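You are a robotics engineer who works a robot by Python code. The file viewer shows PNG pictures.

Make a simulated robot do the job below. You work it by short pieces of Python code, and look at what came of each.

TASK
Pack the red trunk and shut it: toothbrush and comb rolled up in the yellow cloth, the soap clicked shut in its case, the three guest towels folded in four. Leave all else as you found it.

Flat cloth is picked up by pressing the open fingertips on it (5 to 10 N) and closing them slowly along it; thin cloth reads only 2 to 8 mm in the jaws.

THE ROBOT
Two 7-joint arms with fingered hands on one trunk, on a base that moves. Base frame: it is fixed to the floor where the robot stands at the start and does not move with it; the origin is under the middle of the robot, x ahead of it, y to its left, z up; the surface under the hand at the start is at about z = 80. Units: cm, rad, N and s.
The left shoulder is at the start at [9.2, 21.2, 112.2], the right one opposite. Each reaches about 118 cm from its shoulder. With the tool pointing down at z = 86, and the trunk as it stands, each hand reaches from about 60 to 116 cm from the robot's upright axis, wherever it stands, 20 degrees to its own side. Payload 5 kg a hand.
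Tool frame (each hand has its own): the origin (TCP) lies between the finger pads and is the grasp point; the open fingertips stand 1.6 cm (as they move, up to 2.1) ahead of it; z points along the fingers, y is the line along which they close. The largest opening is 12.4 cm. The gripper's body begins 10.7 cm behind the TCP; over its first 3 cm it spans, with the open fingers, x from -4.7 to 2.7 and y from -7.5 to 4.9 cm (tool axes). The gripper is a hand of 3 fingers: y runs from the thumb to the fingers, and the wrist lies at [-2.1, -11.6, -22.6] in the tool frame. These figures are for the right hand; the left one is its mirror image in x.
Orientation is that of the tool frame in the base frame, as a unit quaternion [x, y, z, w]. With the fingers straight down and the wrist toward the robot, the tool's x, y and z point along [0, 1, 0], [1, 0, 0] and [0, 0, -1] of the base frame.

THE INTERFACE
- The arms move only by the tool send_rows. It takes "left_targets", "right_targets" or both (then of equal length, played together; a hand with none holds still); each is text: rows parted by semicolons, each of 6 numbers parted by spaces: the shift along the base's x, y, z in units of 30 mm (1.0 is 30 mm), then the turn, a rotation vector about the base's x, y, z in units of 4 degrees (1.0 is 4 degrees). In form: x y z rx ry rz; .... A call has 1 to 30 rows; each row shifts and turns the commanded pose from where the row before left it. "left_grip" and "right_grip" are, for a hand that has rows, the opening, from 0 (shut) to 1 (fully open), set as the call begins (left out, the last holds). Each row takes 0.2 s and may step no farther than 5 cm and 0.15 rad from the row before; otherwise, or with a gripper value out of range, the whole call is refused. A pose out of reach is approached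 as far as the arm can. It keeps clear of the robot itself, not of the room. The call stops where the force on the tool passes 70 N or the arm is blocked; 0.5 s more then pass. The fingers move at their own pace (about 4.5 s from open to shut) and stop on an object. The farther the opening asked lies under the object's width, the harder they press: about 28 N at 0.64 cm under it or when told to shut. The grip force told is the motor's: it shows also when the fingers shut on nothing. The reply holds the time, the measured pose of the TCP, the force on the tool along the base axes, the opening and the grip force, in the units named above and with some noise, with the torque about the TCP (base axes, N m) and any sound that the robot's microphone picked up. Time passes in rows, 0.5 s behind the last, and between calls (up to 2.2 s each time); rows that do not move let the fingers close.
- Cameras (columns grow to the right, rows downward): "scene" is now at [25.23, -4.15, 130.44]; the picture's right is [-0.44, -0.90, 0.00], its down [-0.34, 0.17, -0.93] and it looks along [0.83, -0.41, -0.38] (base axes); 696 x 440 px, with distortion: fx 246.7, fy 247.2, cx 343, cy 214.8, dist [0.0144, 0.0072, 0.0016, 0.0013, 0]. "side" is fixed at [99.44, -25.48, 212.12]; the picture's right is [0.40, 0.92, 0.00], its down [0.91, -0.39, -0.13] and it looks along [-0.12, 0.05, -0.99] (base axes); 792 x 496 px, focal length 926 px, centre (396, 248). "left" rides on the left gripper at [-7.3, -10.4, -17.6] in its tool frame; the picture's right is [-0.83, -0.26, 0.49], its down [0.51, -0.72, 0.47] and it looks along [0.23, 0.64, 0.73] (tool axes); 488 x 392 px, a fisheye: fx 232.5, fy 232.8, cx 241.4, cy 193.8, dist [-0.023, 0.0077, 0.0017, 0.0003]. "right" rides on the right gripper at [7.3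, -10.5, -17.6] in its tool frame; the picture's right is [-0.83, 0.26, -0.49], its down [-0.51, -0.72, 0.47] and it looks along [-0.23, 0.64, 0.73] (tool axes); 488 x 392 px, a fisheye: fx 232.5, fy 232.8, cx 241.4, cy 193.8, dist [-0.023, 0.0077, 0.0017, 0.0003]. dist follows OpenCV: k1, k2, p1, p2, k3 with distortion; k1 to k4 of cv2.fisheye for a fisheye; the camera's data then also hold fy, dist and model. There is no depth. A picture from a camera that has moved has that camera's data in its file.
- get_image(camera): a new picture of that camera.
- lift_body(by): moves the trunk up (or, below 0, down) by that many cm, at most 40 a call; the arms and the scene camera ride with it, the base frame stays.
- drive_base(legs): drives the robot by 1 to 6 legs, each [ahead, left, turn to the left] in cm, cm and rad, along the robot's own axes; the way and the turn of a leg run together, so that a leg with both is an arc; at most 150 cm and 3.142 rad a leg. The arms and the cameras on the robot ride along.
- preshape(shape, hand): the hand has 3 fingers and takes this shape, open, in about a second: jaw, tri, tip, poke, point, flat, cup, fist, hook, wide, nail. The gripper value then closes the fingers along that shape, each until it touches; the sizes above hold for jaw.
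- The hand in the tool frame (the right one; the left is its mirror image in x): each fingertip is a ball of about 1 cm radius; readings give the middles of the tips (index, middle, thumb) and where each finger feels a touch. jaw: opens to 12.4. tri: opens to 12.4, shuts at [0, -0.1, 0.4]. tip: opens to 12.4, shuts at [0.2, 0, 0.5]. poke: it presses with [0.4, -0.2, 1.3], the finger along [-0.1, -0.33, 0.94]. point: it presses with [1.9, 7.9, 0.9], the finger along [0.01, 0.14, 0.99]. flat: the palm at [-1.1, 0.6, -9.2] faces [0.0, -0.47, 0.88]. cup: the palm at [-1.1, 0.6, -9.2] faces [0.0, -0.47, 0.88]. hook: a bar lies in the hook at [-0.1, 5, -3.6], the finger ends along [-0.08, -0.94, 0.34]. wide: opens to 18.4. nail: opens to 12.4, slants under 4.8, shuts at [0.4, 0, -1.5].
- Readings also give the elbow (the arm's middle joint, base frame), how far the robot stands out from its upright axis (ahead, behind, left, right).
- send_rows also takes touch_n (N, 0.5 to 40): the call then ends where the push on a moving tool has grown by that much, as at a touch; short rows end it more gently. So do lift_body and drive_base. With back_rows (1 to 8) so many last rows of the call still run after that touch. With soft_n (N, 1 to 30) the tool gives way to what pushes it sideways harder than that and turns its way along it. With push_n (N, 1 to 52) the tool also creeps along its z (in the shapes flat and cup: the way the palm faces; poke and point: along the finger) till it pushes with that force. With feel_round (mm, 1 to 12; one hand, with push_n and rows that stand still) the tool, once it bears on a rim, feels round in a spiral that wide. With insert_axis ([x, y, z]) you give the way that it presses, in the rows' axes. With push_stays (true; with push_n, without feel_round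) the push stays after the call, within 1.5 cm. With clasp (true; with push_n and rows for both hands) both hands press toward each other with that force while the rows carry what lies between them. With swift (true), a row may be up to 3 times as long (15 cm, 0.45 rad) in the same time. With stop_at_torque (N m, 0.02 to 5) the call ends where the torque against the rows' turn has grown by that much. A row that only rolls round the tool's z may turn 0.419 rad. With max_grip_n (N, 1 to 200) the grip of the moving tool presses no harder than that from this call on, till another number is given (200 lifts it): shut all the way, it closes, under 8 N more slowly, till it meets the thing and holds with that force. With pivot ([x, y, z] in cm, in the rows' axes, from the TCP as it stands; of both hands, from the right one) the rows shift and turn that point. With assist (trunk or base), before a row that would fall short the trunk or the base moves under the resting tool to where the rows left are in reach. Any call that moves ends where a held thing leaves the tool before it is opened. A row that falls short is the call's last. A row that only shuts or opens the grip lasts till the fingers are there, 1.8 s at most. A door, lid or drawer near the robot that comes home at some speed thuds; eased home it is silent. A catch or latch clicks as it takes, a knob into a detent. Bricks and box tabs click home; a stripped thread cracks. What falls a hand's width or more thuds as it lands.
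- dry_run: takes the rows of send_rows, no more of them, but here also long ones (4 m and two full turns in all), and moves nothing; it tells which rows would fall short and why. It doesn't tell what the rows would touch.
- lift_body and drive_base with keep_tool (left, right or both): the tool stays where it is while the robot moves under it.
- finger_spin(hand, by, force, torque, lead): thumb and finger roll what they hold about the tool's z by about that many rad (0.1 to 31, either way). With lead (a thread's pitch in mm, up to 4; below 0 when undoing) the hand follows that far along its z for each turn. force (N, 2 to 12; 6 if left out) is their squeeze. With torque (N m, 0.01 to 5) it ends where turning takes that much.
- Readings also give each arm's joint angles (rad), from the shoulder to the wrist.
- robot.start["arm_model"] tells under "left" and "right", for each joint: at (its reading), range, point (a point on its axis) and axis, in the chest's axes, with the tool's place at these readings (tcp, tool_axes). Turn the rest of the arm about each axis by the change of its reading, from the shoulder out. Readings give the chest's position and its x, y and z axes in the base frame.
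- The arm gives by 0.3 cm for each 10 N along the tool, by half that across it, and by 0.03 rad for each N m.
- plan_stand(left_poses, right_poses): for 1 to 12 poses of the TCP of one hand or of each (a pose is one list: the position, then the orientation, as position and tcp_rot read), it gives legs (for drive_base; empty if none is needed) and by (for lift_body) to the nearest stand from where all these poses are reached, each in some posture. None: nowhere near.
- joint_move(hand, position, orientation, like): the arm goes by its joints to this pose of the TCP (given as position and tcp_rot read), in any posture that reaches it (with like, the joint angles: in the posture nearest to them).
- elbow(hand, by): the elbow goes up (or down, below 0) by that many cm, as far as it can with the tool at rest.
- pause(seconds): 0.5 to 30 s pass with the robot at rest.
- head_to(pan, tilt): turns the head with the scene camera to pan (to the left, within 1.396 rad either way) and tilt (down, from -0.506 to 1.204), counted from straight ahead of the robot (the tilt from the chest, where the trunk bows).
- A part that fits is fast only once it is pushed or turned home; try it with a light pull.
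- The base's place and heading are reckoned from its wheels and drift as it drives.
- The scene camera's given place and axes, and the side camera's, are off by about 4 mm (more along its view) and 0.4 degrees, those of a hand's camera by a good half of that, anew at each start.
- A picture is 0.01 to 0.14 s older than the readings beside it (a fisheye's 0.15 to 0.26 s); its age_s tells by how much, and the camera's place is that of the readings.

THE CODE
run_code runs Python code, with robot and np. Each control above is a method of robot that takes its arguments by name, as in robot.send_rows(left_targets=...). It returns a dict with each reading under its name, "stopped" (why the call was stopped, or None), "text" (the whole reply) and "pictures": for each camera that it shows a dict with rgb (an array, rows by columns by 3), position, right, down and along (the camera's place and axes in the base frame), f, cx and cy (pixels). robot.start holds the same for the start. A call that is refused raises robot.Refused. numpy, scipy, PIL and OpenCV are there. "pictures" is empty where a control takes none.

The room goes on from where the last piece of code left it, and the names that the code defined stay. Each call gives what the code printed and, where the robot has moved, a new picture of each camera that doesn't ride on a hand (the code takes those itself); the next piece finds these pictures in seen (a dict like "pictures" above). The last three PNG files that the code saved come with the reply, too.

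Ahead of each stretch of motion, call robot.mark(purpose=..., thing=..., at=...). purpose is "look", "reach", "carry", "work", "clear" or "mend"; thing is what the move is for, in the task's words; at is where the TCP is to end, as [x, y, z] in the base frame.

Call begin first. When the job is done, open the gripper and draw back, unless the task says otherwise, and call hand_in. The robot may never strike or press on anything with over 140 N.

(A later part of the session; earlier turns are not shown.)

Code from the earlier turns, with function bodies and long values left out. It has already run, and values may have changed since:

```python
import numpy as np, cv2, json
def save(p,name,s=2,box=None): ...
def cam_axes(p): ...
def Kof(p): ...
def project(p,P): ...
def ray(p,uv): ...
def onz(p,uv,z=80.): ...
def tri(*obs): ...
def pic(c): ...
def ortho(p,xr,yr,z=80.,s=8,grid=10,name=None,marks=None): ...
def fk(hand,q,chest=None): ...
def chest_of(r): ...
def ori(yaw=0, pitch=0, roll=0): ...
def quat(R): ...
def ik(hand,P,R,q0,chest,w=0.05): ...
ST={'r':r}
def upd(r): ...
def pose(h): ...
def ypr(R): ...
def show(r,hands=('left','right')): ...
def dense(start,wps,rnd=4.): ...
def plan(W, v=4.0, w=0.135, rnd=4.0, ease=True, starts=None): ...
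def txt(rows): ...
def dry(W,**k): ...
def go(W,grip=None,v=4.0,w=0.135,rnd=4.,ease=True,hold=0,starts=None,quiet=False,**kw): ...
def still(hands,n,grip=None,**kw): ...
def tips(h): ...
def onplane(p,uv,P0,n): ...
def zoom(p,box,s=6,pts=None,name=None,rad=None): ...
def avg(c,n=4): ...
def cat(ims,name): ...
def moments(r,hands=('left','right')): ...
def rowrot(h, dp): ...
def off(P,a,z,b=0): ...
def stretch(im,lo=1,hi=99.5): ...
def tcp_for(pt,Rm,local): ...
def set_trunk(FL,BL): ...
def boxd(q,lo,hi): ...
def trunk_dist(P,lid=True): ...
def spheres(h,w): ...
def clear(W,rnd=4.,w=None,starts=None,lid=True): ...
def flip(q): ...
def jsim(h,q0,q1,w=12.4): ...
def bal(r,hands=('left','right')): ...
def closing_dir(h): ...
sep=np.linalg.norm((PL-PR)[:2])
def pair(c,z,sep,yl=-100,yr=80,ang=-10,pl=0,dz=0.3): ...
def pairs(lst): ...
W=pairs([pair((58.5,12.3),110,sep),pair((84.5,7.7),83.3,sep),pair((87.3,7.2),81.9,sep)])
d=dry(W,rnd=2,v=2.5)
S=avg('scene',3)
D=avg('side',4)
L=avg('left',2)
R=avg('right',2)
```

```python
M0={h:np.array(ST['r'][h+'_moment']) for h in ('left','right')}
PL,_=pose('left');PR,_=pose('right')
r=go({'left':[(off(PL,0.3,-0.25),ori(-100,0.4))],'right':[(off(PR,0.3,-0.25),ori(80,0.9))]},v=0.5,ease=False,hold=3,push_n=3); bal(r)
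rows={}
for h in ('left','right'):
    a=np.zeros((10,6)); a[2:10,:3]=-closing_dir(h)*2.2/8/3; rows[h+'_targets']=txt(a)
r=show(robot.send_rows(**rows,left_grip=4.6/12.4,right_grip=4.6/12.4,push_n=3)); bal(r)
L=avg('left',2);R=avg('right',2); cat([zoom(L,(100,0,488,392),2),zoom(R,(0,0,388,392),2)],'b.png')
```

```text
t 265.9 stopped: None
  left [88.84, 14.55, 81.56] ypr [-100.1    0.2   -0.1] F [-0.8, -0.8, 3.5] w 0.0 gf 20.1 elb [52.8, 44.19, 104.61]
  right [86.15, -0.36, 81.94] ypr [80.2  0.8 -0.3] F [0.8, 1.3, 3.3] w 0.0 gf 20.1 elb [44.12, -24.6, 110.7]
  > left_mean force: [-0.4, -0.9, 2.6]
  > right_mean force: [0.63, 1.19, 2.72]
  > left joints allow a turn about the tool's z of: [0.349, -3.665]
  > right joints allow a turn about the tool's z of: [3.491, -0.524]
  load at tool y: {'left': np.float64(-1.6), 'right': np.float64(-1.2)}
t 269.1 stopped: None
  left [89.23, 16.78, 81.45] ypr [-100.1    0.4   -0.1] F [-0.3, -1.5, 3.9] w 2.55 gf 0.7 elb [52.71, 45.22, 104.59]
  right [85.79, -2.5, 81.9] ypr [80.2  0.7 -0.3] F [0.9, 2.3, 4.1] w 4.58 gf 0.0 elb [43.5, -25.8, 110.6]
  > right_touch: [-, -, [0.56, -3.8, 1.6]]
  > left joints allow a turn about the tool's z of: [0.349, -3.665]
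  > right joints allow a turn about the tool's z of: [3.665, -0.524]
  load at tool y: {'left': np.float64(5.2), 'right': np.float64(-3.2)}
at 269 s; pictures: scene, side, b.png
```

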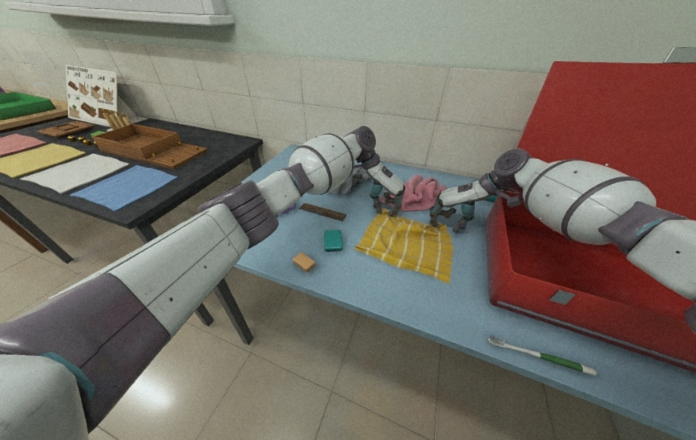

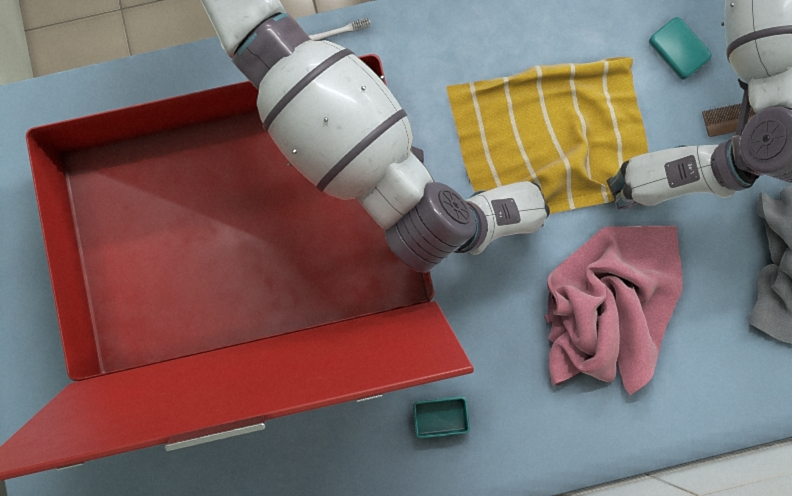

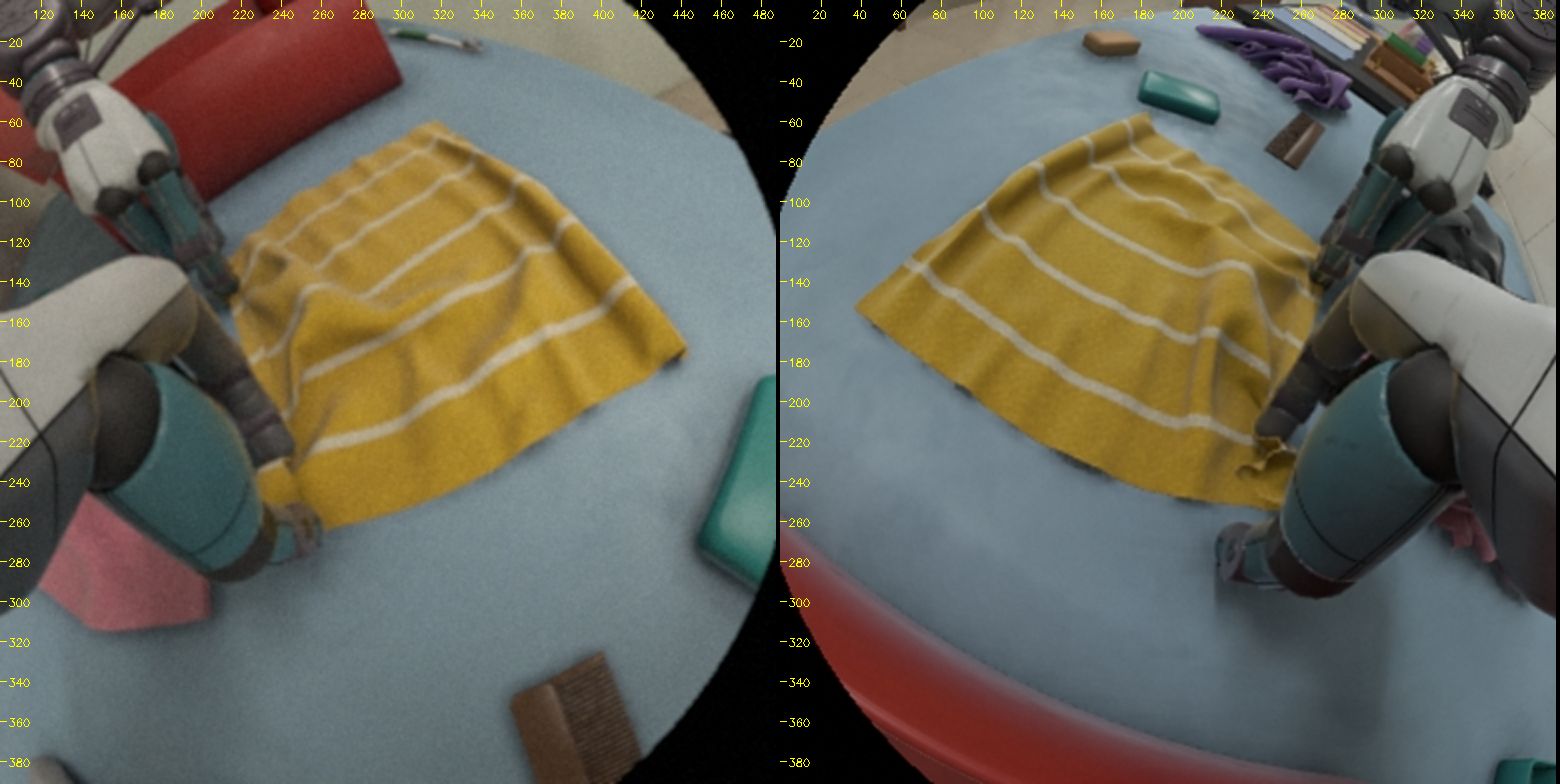

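```python
robot.mark(purpose='clear',thing='yellow cloth',at=[86,30,92])
PL,_=pose('left');PR,_=pose('right')
W={'left':[(PL+[0,0,5],None),((87,33,92),ori(-50))],'right':[(PR+[0,0,6],None),((70,-3,102),ori(40))]}
print(clear(W,rnd=4,w=5)); d=dry(W,rnd=4)
r=go(W,rnd=4,v=3.5,grip={'left':4.6})
S=avg('scene',3);D=avg('side',3); cat([ortho(S,(56,96),(-10,30),z=80.2,s=20,grid=2),ortho(D,(56,96),(-10,30),z=80.2,s=20,grid=2)],'a.png')
L=avg('left',2);R=avg('right',2); cat([zoom(L,(100,0,488,392),2),zoom(R,(0,0,388,392),2)],'b.png')
```

```text
{'left': (2.3, 9, 0.0), 'right': (2.7, 9, 0.0)}
10 rows: every row is in reach
left fingertips at the last pose, as now bent (base frame): [[88.5, 31.1, 91.3], [87.7, 34.1, 97.8], [85.7, 34.6, 91.5]]
right fingertips at the last pose, as now bent (base frame): [[72.5, -0.9, 101.3], [70.5, -4.3, 107.5], [67.5, -5.1, 101.4]]
t 271.6 stopped: None
  left [87.04, 33.0, 91.79] ypr [-50.   -0.1   0.1] F [-0.1, -0.1, 0.3] w 4.64 gf 0.0 elb [44.11, 65.98, 106.21]
  right [70.02, -3.11, 101.84] ypr [39.9  0.6 -0.1] F [0.2, 0.6, -0.1] w 4.67 gf 0.1 elb [30.1, -42.6, 124.29]
  > left joints allow a turn about the tool's z of: [2.443, -3.316]
  > right joints allow a turn about the tool's z of: [2.793, -2.967]
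at 272 s; pictures: scene, side, a.png, b.png
```

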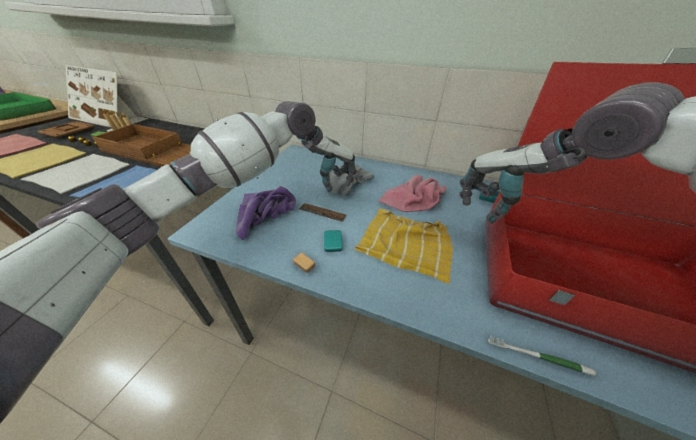

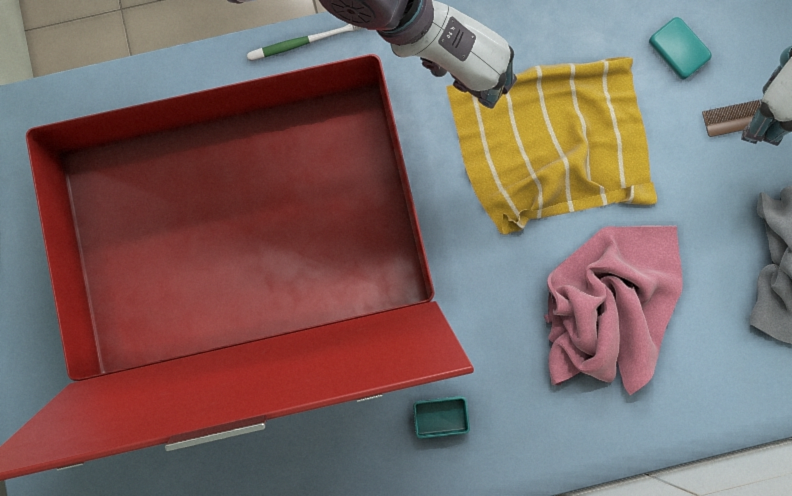

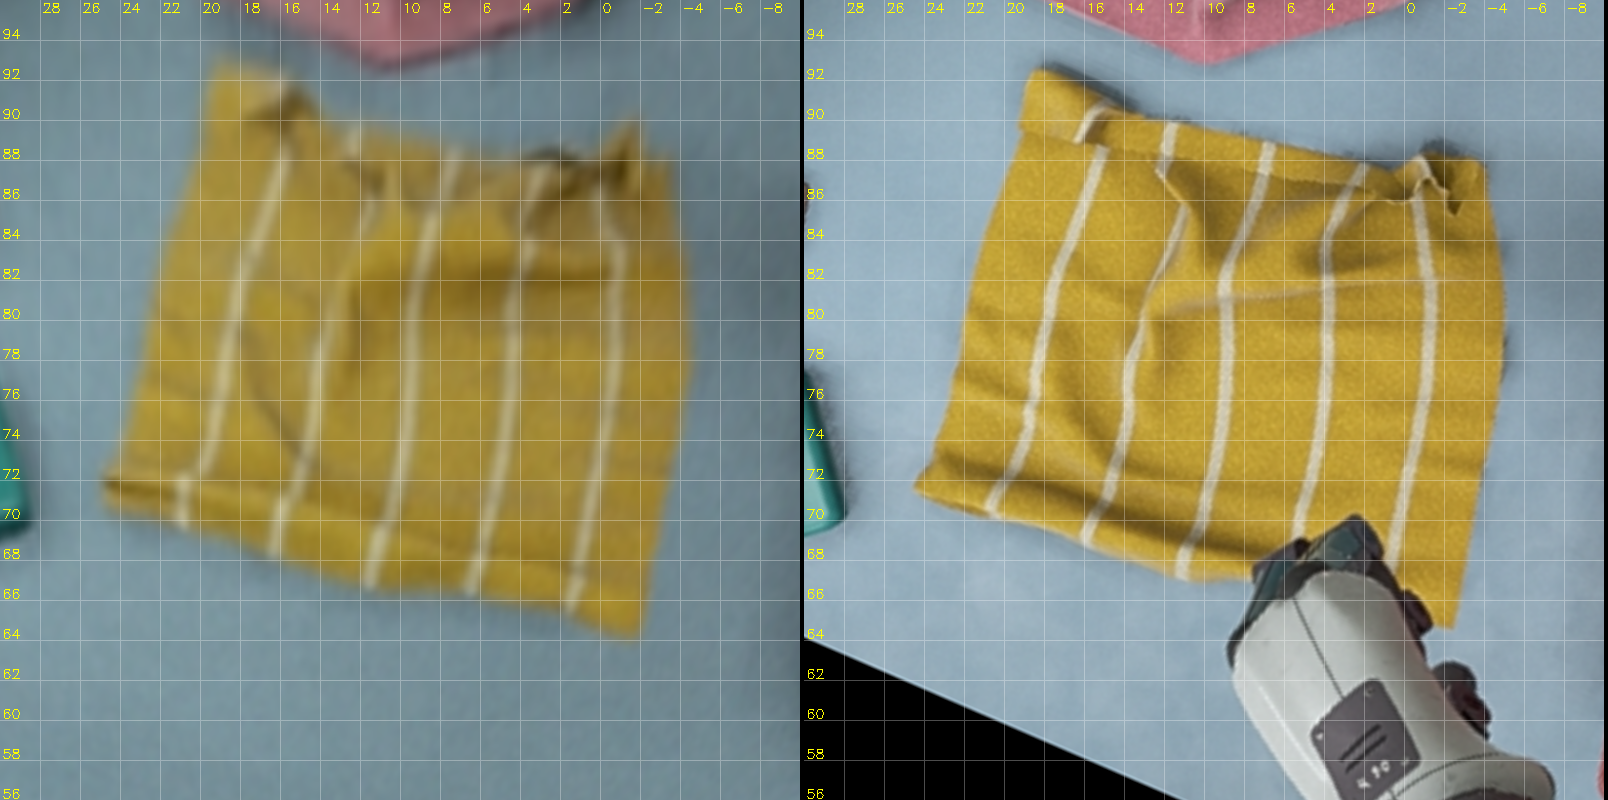

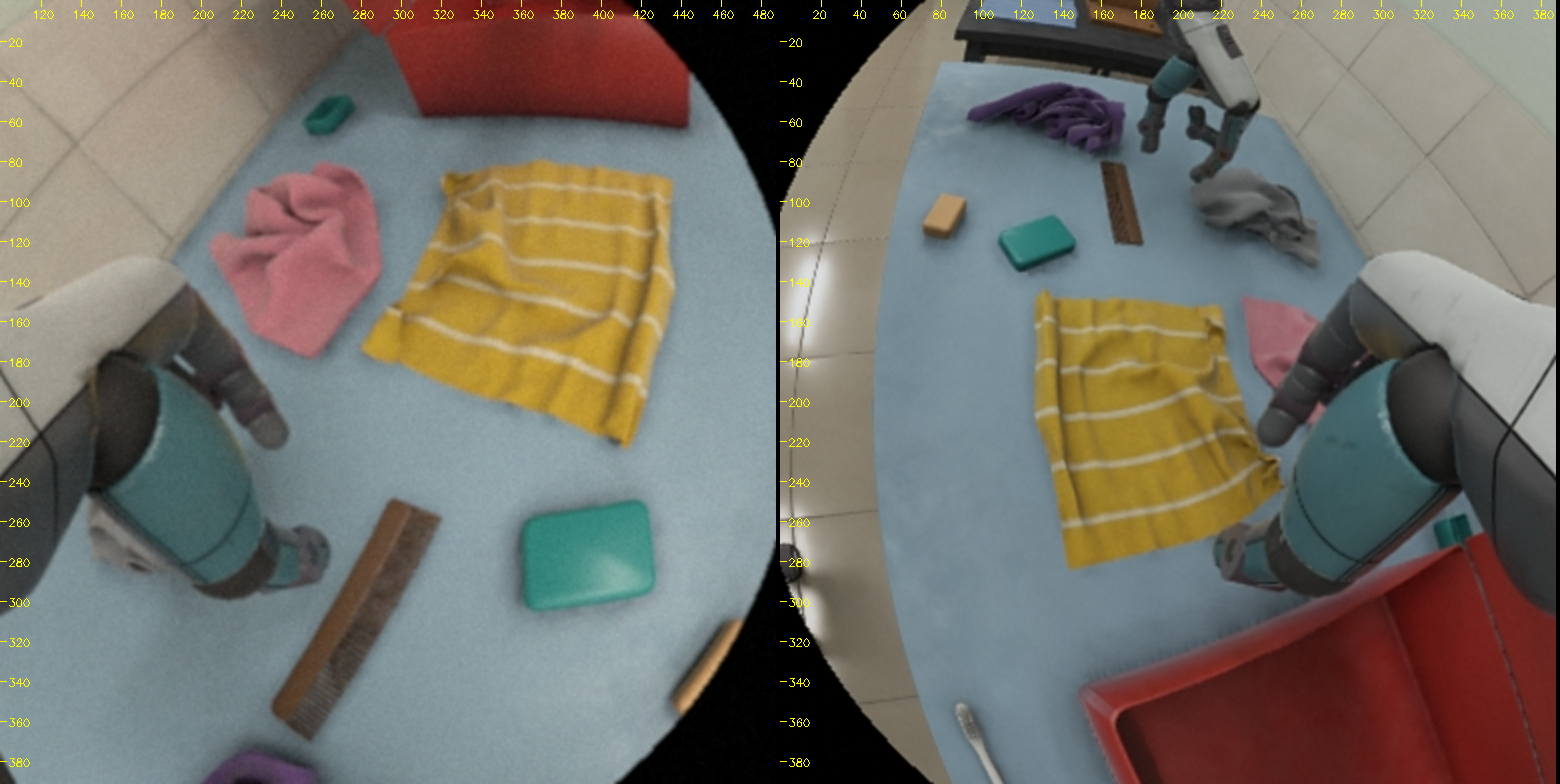

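```python
ortho(L,(76,96),(26,52),z=80.2,s=30,grid=2,name='a.png')
ortho(S,(42,58),(-32,-4),z=80.6,s=30,grid=2,name='b.png')
robot.mark(purpose='reach',thing='comb and toothbrush',at=[86,39,79.5])
upd(robot.preshape(shape='nail',hand='left')); upd(robot.preshape(shape='nail',hand='right'))
W={'left':[((86.5,37,88),ori(-25)),((86.1,39.0,83),ori(-12))],'right':[((52,-14,101),ori(0)),((49.5,-20,92),ori(-10))]}
print(clear(W,rnd=5,w=7)); d=dry(W,rnd=5,v=1.8,w=.09)
r=go(W,rnd=5,v=1.8,w=.09,grip={'left':4.6,'right':2.6})
L=avg('left',2);R=avg('right',2)
cat([ortho(L,(76,96),(26,52),z=80.2,s=26,grid=2,marks=tips('left')),ortho(R,(40,60),(-32,-4),z=80.7,s=26,grid=2,marks=tips('right'))],'c.png')
```

```text
{'left': (3.9, 9, 2.0), 'right': (0.9, 4, 2.0)}
20 rows: every row is in reach
left fingertips at the last pose, as now bent (base frame): [[93.1, 37.5, 82.7], [85.9, 40.3, 88.6], [79.1, 40.5, 82.8]]
right fingertips at the last pose, as now bent (base frame): [[56.1, -21.0, 91.5], [48.8, -21.2, 97.6], [42.3, -18.7, 91.8]]
t 278.3 stopped: None
  left [86.1, 38.97, 82.98] ypr [-11.8  -0.   -0.4] F [-0.2, -0.2, -0.2] w 4.58 gf 0.0 elb [39.53, 69.58, 102.99]
  right [49.39, -19.93, 91.93] ypr [-9.9 -0.1  0.4] F [0.5, 0.5, 0.1] w 2.7 gf 0.1 elb [7.0, -51.6, 120.21]
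  > left joints allow a turn about the tool's z of: [3.142, -2.618]
  > right joints allow a turn about the tool's z of: [1.745, -4.014]
at 278 s; pictures: scene, side, a.png, b.png, c.png
```

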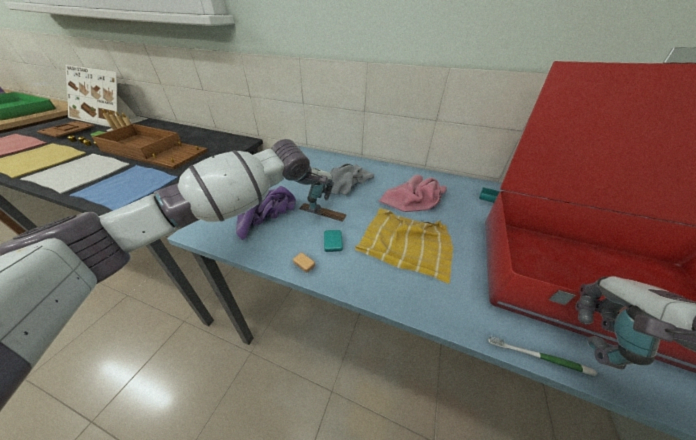

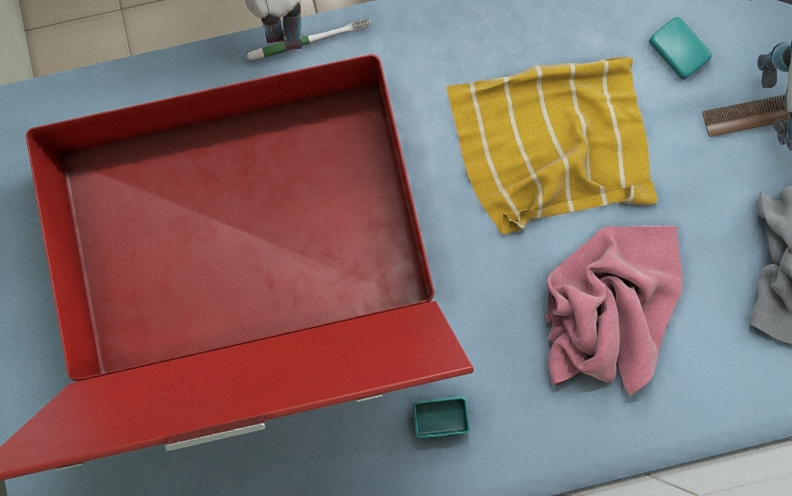

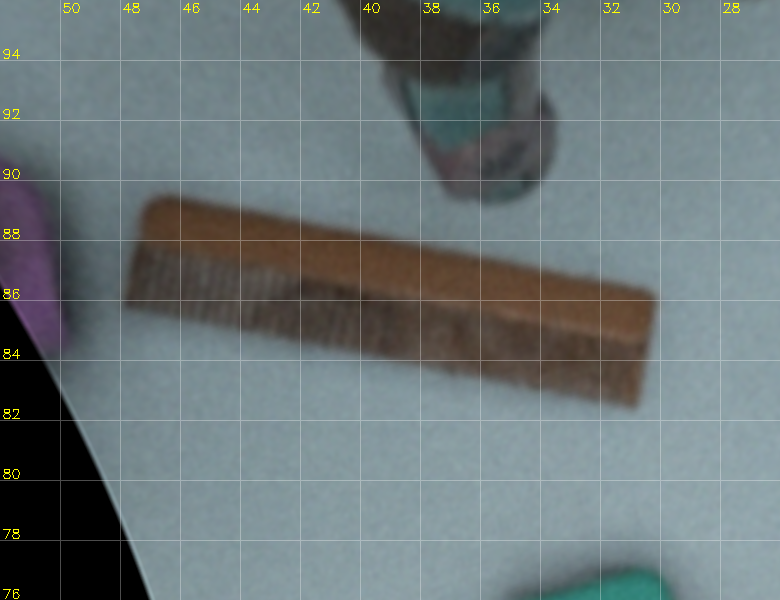

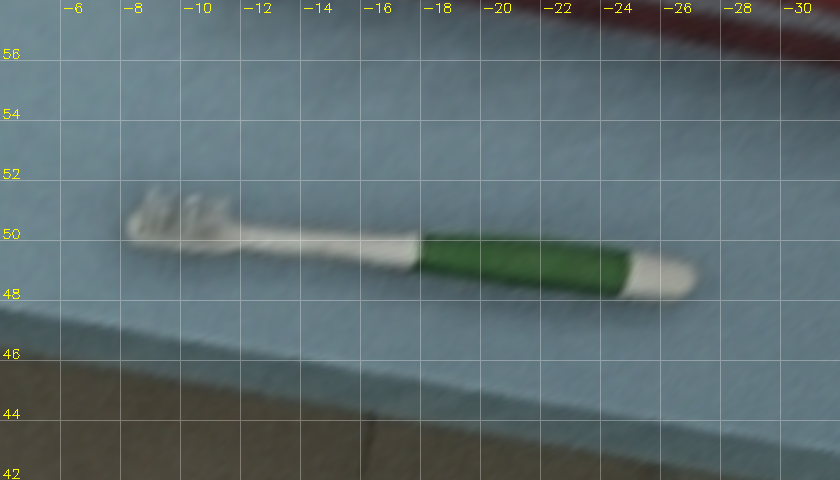

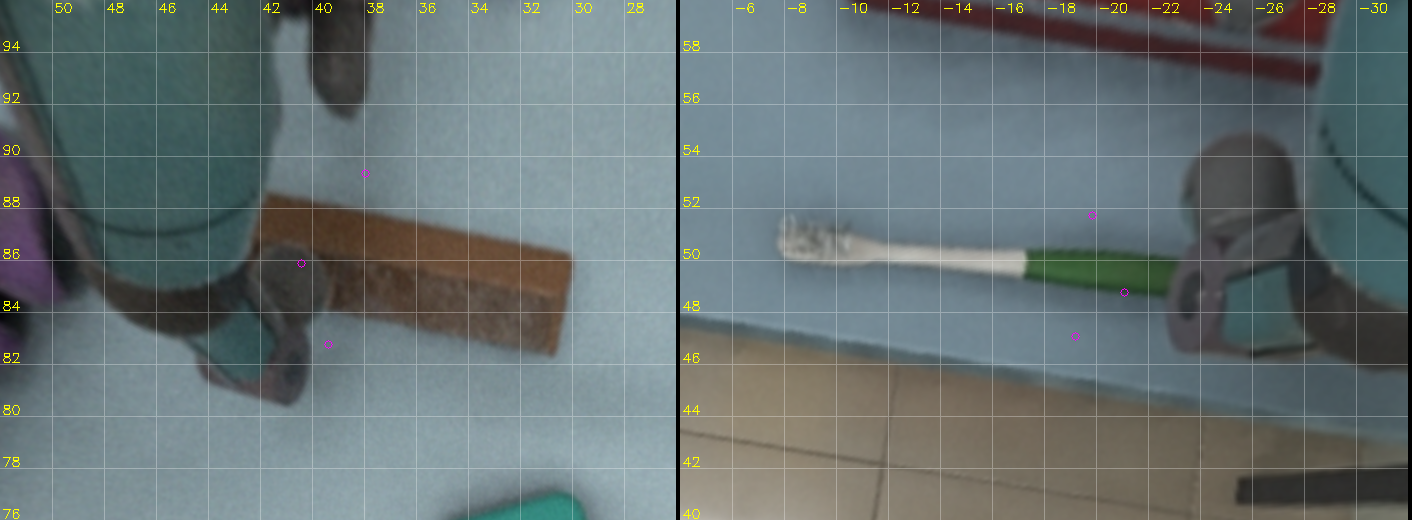

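```python
W={'left':[((86.05,39.1,79.7),ori(-11.5))],'right':[((49.55,-19.9,79.95),ori(-5.5))]}
print(clear(W,w=2.7))
go(W,v=2.5,quiet=True)
still(['left','right'],4,push_n=3)
r=still(['left','right'],7,grip={'left':0,'right':0},push_n=3,max_grip_n=7)
robot.mark(purpose='carry',thing='comb and toothbrush',at=[80.5,9.3,79.7])
PL,_=pose('left');PR,_=pose('right')
r=go({'left':[(PL+[0,0,4],None)],'right':[(PR+[-.3,0,4],None)]},v=0.8,ease=False)
```

```text
{'left': (0.6, 9, 1.0), 'right': (0.9, 9, 1.0)}
t 281.4 stopped: None
  left [86.09, 39.13, 79.35] ypr [-11.8   0.3   0.4] F [0.3, -0.2, 1.9] w 4.58 gf 0.1 elb [39.11, 69.41, 101.89]
  right [49.6, -19.93, 79.6] ypr [-5.6 -0.1 -0.3] F [1.0, 0.8, 2.7] w 2.7 gf 0.1 elb [9.41, -51.21, 117.2]
  > left_mean force: [0.0, -0.21, 0.81]
  > left_touch: [[-0.82, 2.81, -0.41], -, -]
  > right_mean force: [0.53, 0.31, 0.87]
  > right_touch: [[1.04, 1.76, -0.49], -, -]
  > left joints allow a turn about the tool's z of: [2.967, -2.618]
  > right joints allow a turn about the tool's z of: [1.745, -4.014]
t 284.2 stopped: None
  left [86.04, 39.16, 79.34] ypr [-11.8   0.3   0.4] F [-0.6, 0.2, 3.3] w 3.28 gf 7.5 elb [39.11, 69.41, 101.89]
  right [49.54, -19.91, 79.55] ypr [-5.6 -0.1 -0.2] F [1.0, 0.3, 2.5] w 0.9 gf 5.3 elb [9.3, -51.2, 117.22]
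  > left_mean force: [-0.58, 0.19, 3.26]
  > left_touch: [[0.0, 1.91, -0.63], -, [0.19, -2.08, -0.58]]
  > right_mean force: [1.0, 0.28, 2.51]
  > right_touch: [[0.72, 0.71, -0.97], -, [0.24, -0.84, -1.32]]
  > left joints allow a turn about the tool's z of: [2.967, -2.618]
  > right joints allow a turn about the tool's z of: [1.745, -4.014]
t 285.8 stopped: None
  left [86.04, 39.09, 83.2] ypr [-11.8   0.2   0.3] F [-0.3, -0.2, -0.1] w 3.25 gf 6.9 elb [39.5, 69.71, 103.09]
  right [49.27, -19.96, 83.47] ypr [-5.5 -0.1 -0.3] F [0.2, 0.2, -0.4] w 0.61 gf 6.9 elb [7.9, -51.5, 118.11]
  > left_touch: [[0.12, 1.88, -0.62], -, [0.19, -2.11, -0.63]]
  > right_touch: [[0.19, 0.52, -0.95], -, [0.15, -0.81, -1.0]]
  > left joints allow a turn about the tool's z of: [3.142, -2.618]
  > right joints allow a turn about the tool's z of: [1.745, -4.014]
at 286 s; pictures: scene, side
```

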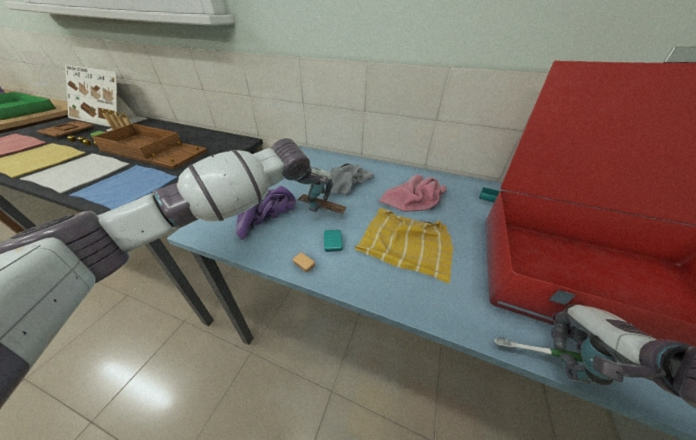

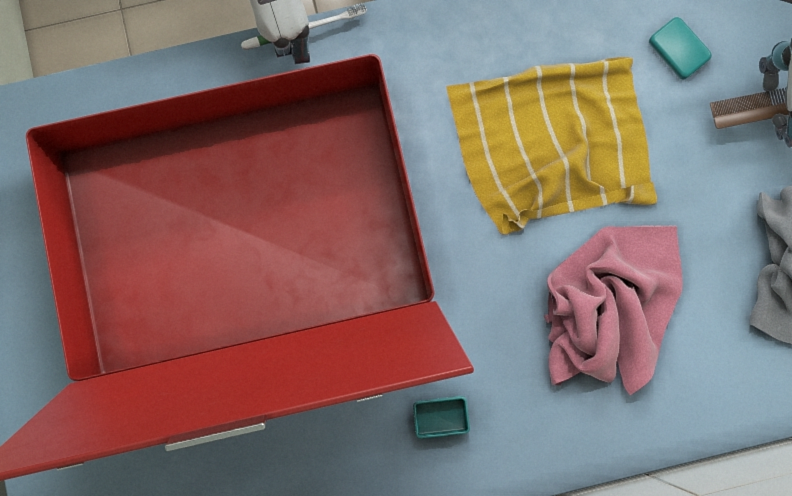

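```python
W={'left':[((83,24,87),None),((80.3,9.5,85),ori(-11.5)),((80.3,9.5,80.6),None)],'right':[((49,-19,97),None),((54,-14,99),ori(-8)),((58,-12,99),ori(-10))]}
print(clear(W,rnd=5)); d=dry(W,rnd=5,v=3.3)
r=go(W,rnd=5,v=3.3,quiet=True)
r=go({'left':[((80.3,9.5,79.1),ori(-11.5))]},v=0.2,ease=False,touch_n=1.5)
still(['left'],3,grip={'left':4.5})
PL,_=pose('left')
W={'left':[(PL+[0,0,6],None),((86,26,90),ori(-55)),((88,26,89),ori(-75))],'right':[((61,-10,99),None),((77,3,93),ori(-13)),((79.8,6.9,84),ori(-13))]}
print(clear(W,rnd=5)); d=dry(W,rnd=5,v=3.3)
if 'every row' in d['text']:
    r=go(W,rnd=5,v=3.3)
    R=avg('right',3)
    cat([ortho(R,(66,94),(-8,26),z=80.7,s=22,grid=2),ortho(R,(66,94),(-8,26),z=85.05,s=22,grid=2)],'a.png')
```

```text
{'left': (1.5, 9, 3.0), 'right': (2.7, 6, 0.0)}
12 rows: every row is in reach
left fingertips at the last pose, as now bent (base frame): [[82.8, 8.6, 82.0], [80.3, 10.8, 87.7], [77.5, 9.8, 82.2]]
right fingertips at the last pose, as now bent (base frame): [[59.3, -11.6, 100.4], [57.5, -13.1, 106.0], [56.5, -11.4, 100.6]]
t 290.9 stopped: stopped in row 8 (left hand): the force on the tool changed by as much as was asked; the commanded pose now lies on the row's line, as far along as the tool got
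  left [80.36, 9.56, 79.51] ypr [-11.8  -0.3  -0.2] F [-0.2, -0.2, 0.7] w 3.25 gf 7.1 elb [47.39, 52.1, 96.91]
  > left_touch: [[0.12, 1.89, -0.7], -, [0.17, -2.06, -0.62]]
  > right_touch: [[0.14, 0.51, -0.89], -, [0.21, -0.85, -0.97]]
  > left joints allow a turn about the tool's z of: [3.491, -2.269]
  > stopped in row 8 (left hand): the force on the tool changed by as much as was asked; the commanded pose now lies on the row's line, as far along as the tool got
t 292.3 stopped: None
  left [80.36, 9.57, 79.47] ypr [-11.8  -0.3  -0.2] F [-0.3, -0.3, 0.1] w 4.52 gf 0.0 elb [47.39, 52.1, 96.91]
  > left_mean force: [-0.21, -0.3, 0.36]
  > right_mean force: [0.21, 0.51, -0.12]
  > right_touch: [[0.29, 0.45, -0.82], -, [0.31, -0.75, -1.06]]
  > left joints allow a turn about the tool's z of: [3.491, -2.269]
{'left': (0.4, 9, 0.0), 'right': (4.1, 1, 1.2)}
13 rows: every row is in reach
left fingertips at the last pose, as now bent (base frame): [[88.6, 22.8, 90.5], [89.0, 26.7, 94.7], [86.8, 29.2, 90.6]]
right fingertips at the last pose, as now bent (base frame): [[81.1, 7.2, 85.5], [79.2, 5.8, 91.1], [78.3, 7.7, 85.6]]
t 295.5 stopped: None
  left [87.94, 25.94, 89.04] ypr [-75.1   0.3   0.2] F [-0.2, -0.1, -0.1] w 4.52 gf 0.1 elb [48.49, 58.78, 105.09]
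  right [79.8, 6.9, 84.04] ypr [-13.2  -0.1  -0.1] F [0.3, 0.5, -0.2] w 0.58 gf 7.5 elb [43.2, -28.0, 115.59]
  > right_touch: [[0.19, 0.39, -0.73], -, [0.26, -0.85, -1.04]]
  > left joints allow a turn about the tool's z of: [1.396, -3.84]
  > right joints allow a turn about the tool's z of: [2.094, -3.665]
at 295 s; pictures: scene, side, a.png
```

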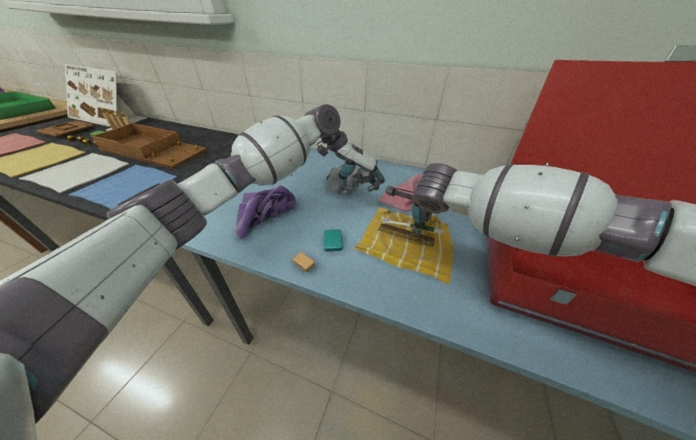

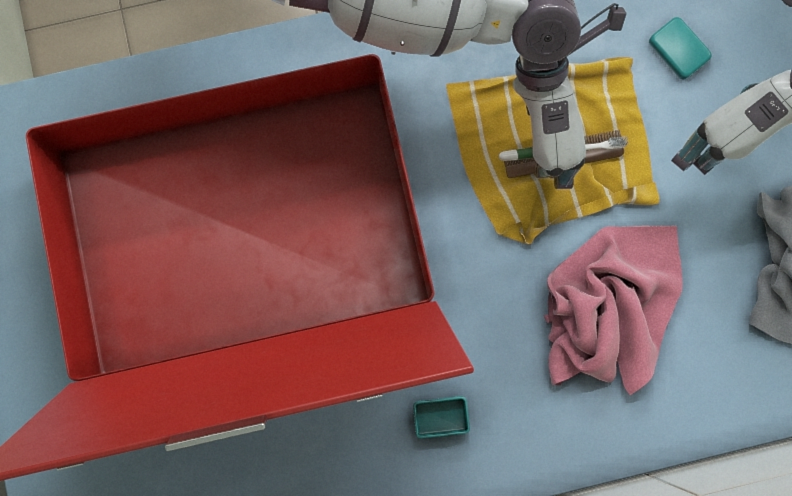

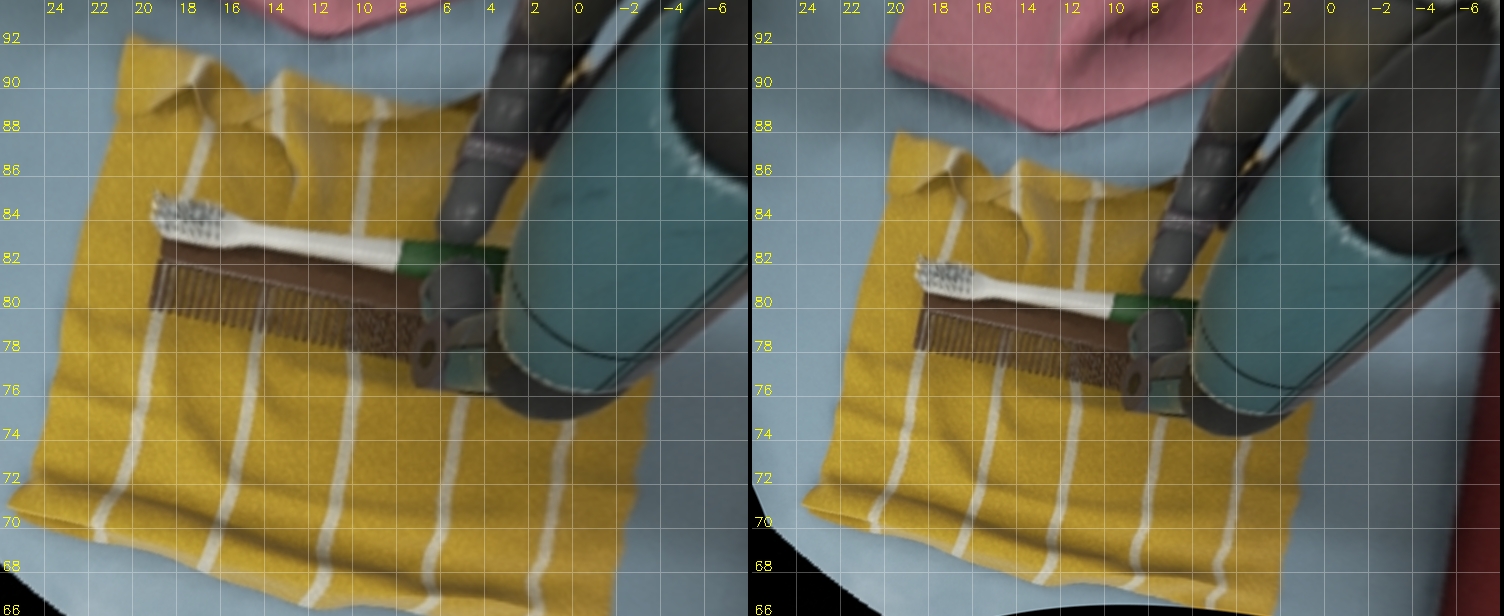

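```python
go({'right':[((79.7,7.8,80.9),ori(-15.5))]},v=1.3,quiet=True)
r=go({'right':[((79.7,7.8,79.5),ori(-15.5))]},v=0.2,ease=False,touch_n=1.5)
still(['right'],3,grip={'right':2.4})
robot.mark(purpose='reach',thing='far hem of the yellow cloth',at=[89,8,81.7])
PR,_=pose('right')
W={'right':[(PR+[0,0,5],None),((85,1,91),ori(45))]}
print(clear(W,rnd=4,w=12)); d=dry(W,rnd=4,v=3)
r=go(W,rnd=4,v=3)
upd(robot.preshape(shape='tip',hand='left')); upd(robot.preshape(shape='tip',hand='right'))
L=avg('left',3);R=avg('right',3);S=avg('scene',3);D=avg('side',3)
cat([ortho(L,(62,96),(-8,28),z=80.3,s=21,grid=2),ortho(R,(62,96),(-8,28),z=80.6,s=21,grid=2)],'a.png')
cat([ortho(S,(62,96),(-8,28),z=80.4,s=21,grid=2),ortho(D,(62,96),(-8,28),z=80.4,s=21,grid=2)],'b.png')
```

```text
t 298.6 stopped: stopped in row 6 (right hand): the force on the tool changed by as much as was asked; the commanded pose now lies on the row's line, as far along as the tool got
  right [79.73, 7.79, 80.24] ypr [-15.3  -0.    0. ] F [0.3, 0.5, 0.4] w 0.58 gf 7.7 elb [43.6, -26.6, 113.59]
  > right_touch: [[0.2, 0.53, -0.88], -, [0.1, -0.74, -1.01]]
  > right joints allow a turn about the tool's z of: [2.094, -3.665]
  > stopped in row 6 (right hand): the force on the tool changed by as much as was asked; the commanded pose now lies on the row's line, as far along as the tool got
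t 300.3 stopped: None
  right [79.73, 7.79, 80.22] ypr [-15.3  -0.    0. ] F [0.3, 0.8, -0.2] w 2.46 gf 0.1 elb [43.69, -26.61, 113.61]
  > left_mean force: [-0.52, -0.02, 0.25]
  > right_mean force: [0.33, 0.64, 0.13]
  > right joints allow a turn about the tool's z of: [2.094, -3.665]
{'right': (1.1, 9, 0.0)}
12 rows: every row is in reach
right fingertips at the last pose, as now bent (base frame): [[86.2, 2.9, 92.5], [85.5, -0.1, 96.7], [83.2, -0.5, 92.6]]
t 303.2 stopped: None
  right [84.97, 1.07, 91.06] ypr [44.8  0.3 -0.2] F [0.3, 0.9, 0.1] w 2.46 gf 0.1 elb [40.7, -32.01, 117.31]
  > right joints allow a turn about the tool's z of: [3.142, -1.396]
at 306 s; pictures: scene, side, a.png, b.png
```

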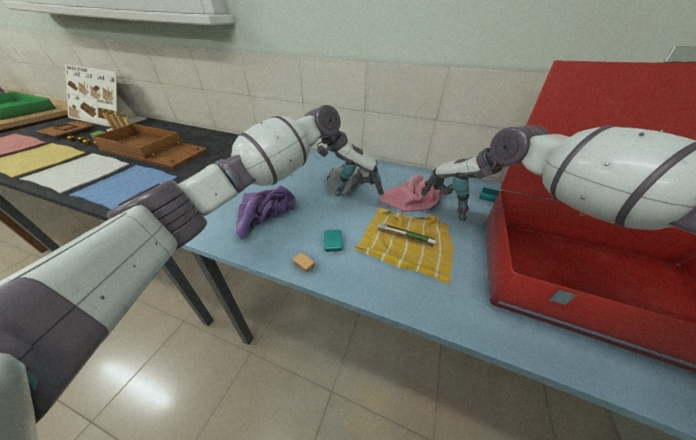

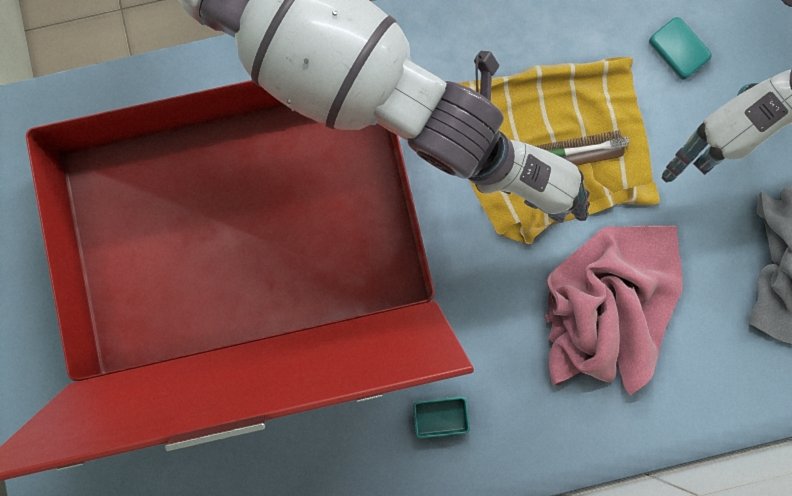

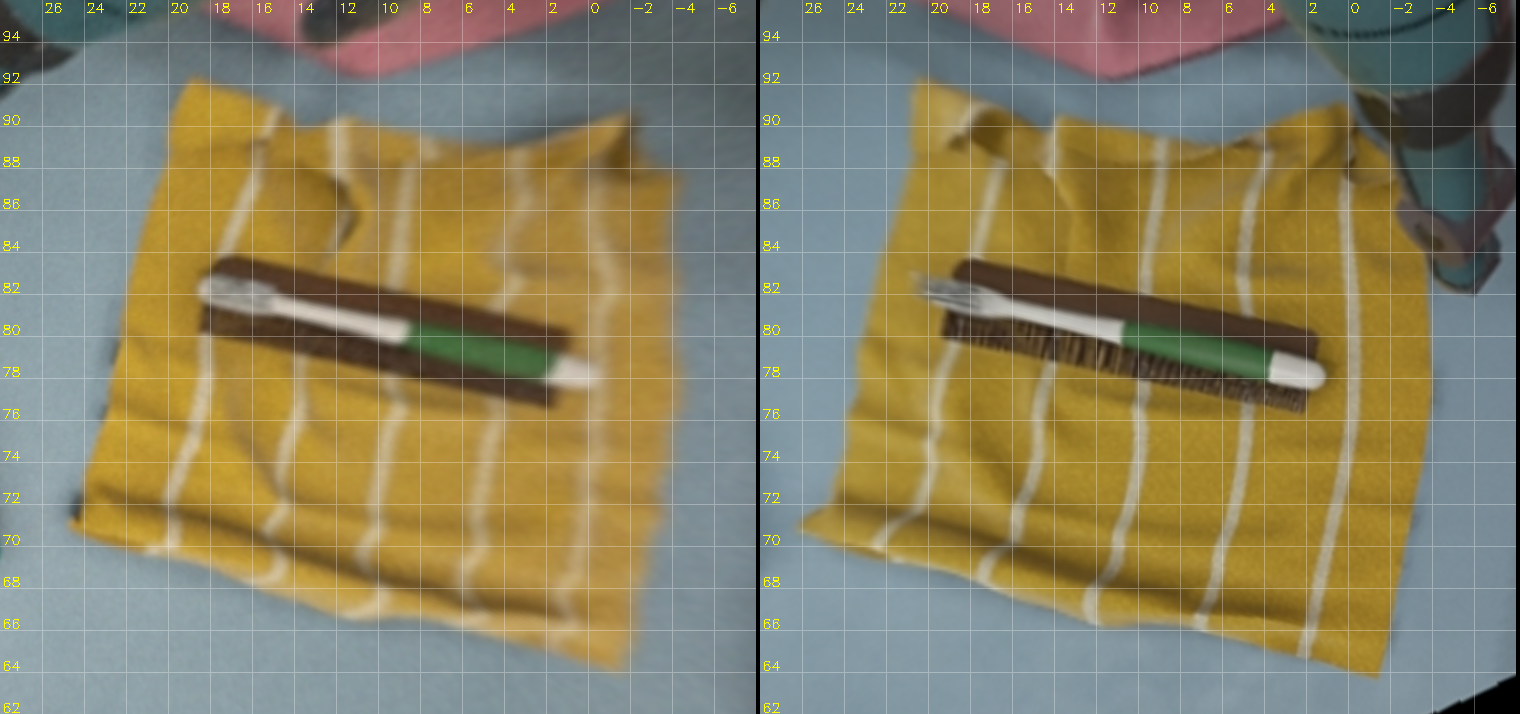

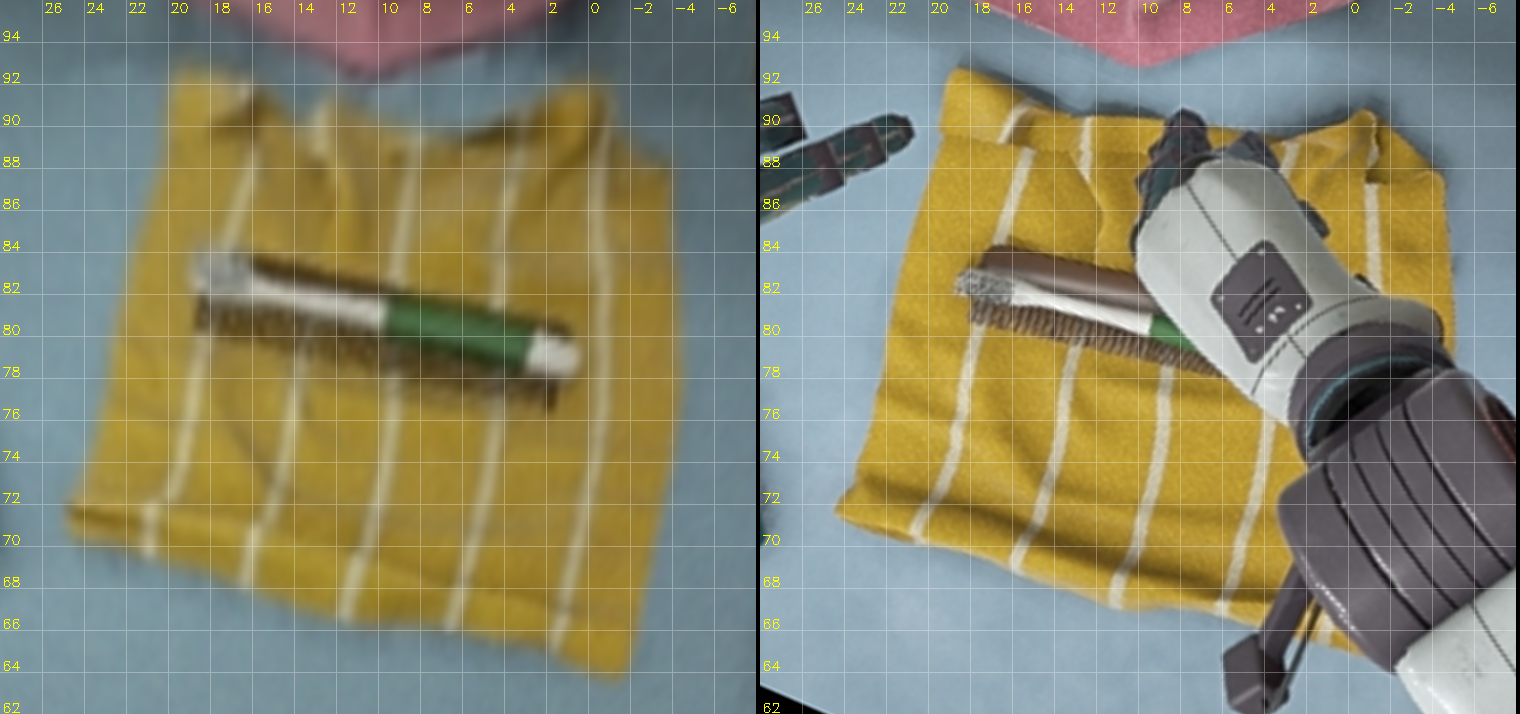

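```python
S=pic('side'); C=pic('scene'); L=pic('left'); Rr=pic('right')
save(S,'s.png') if False else None
print(pose('left'),pose('right'))
```

```text
(array([87.95, 25.96, 89.02]), array([[ 0.966,  0.26 ,  0.004],
       [ 0.26 , -0.966, -0.001],
       [ 0.004,  0.003, -1.   ]])) (array([85.  ,  1.05, 91.02]), array([[-0.705,  0.709,  0.007],
       [ 0.709,  0.705,  0.001],
       [-0.004,  0.006, -1.   ]]))
at 308 s; pictures: none, as the robot has not moved
```

```python
a=ortho(S,(55,105),(-15,35),80.5,14,5)
b=ortho(C,(55,105),(-15,35),80.5,14,5)
cat([a,b],'a.png')
cat([cv2.resize(L['rgb'],None,fx=1.7,fy=1.7),cv2.resize(Rr['rgb'],None,fx=1.7,fy=1.7)],'b.png')
cat([cv2.resize(C['rgb'],None,fx=1.3,fy=1.3),cv2.resize(S['rgb'],None,fx=1.15,fy=1.15)],'c.png')
```

```text
at 308 s; pictures: a.png, b.png, c.png
```

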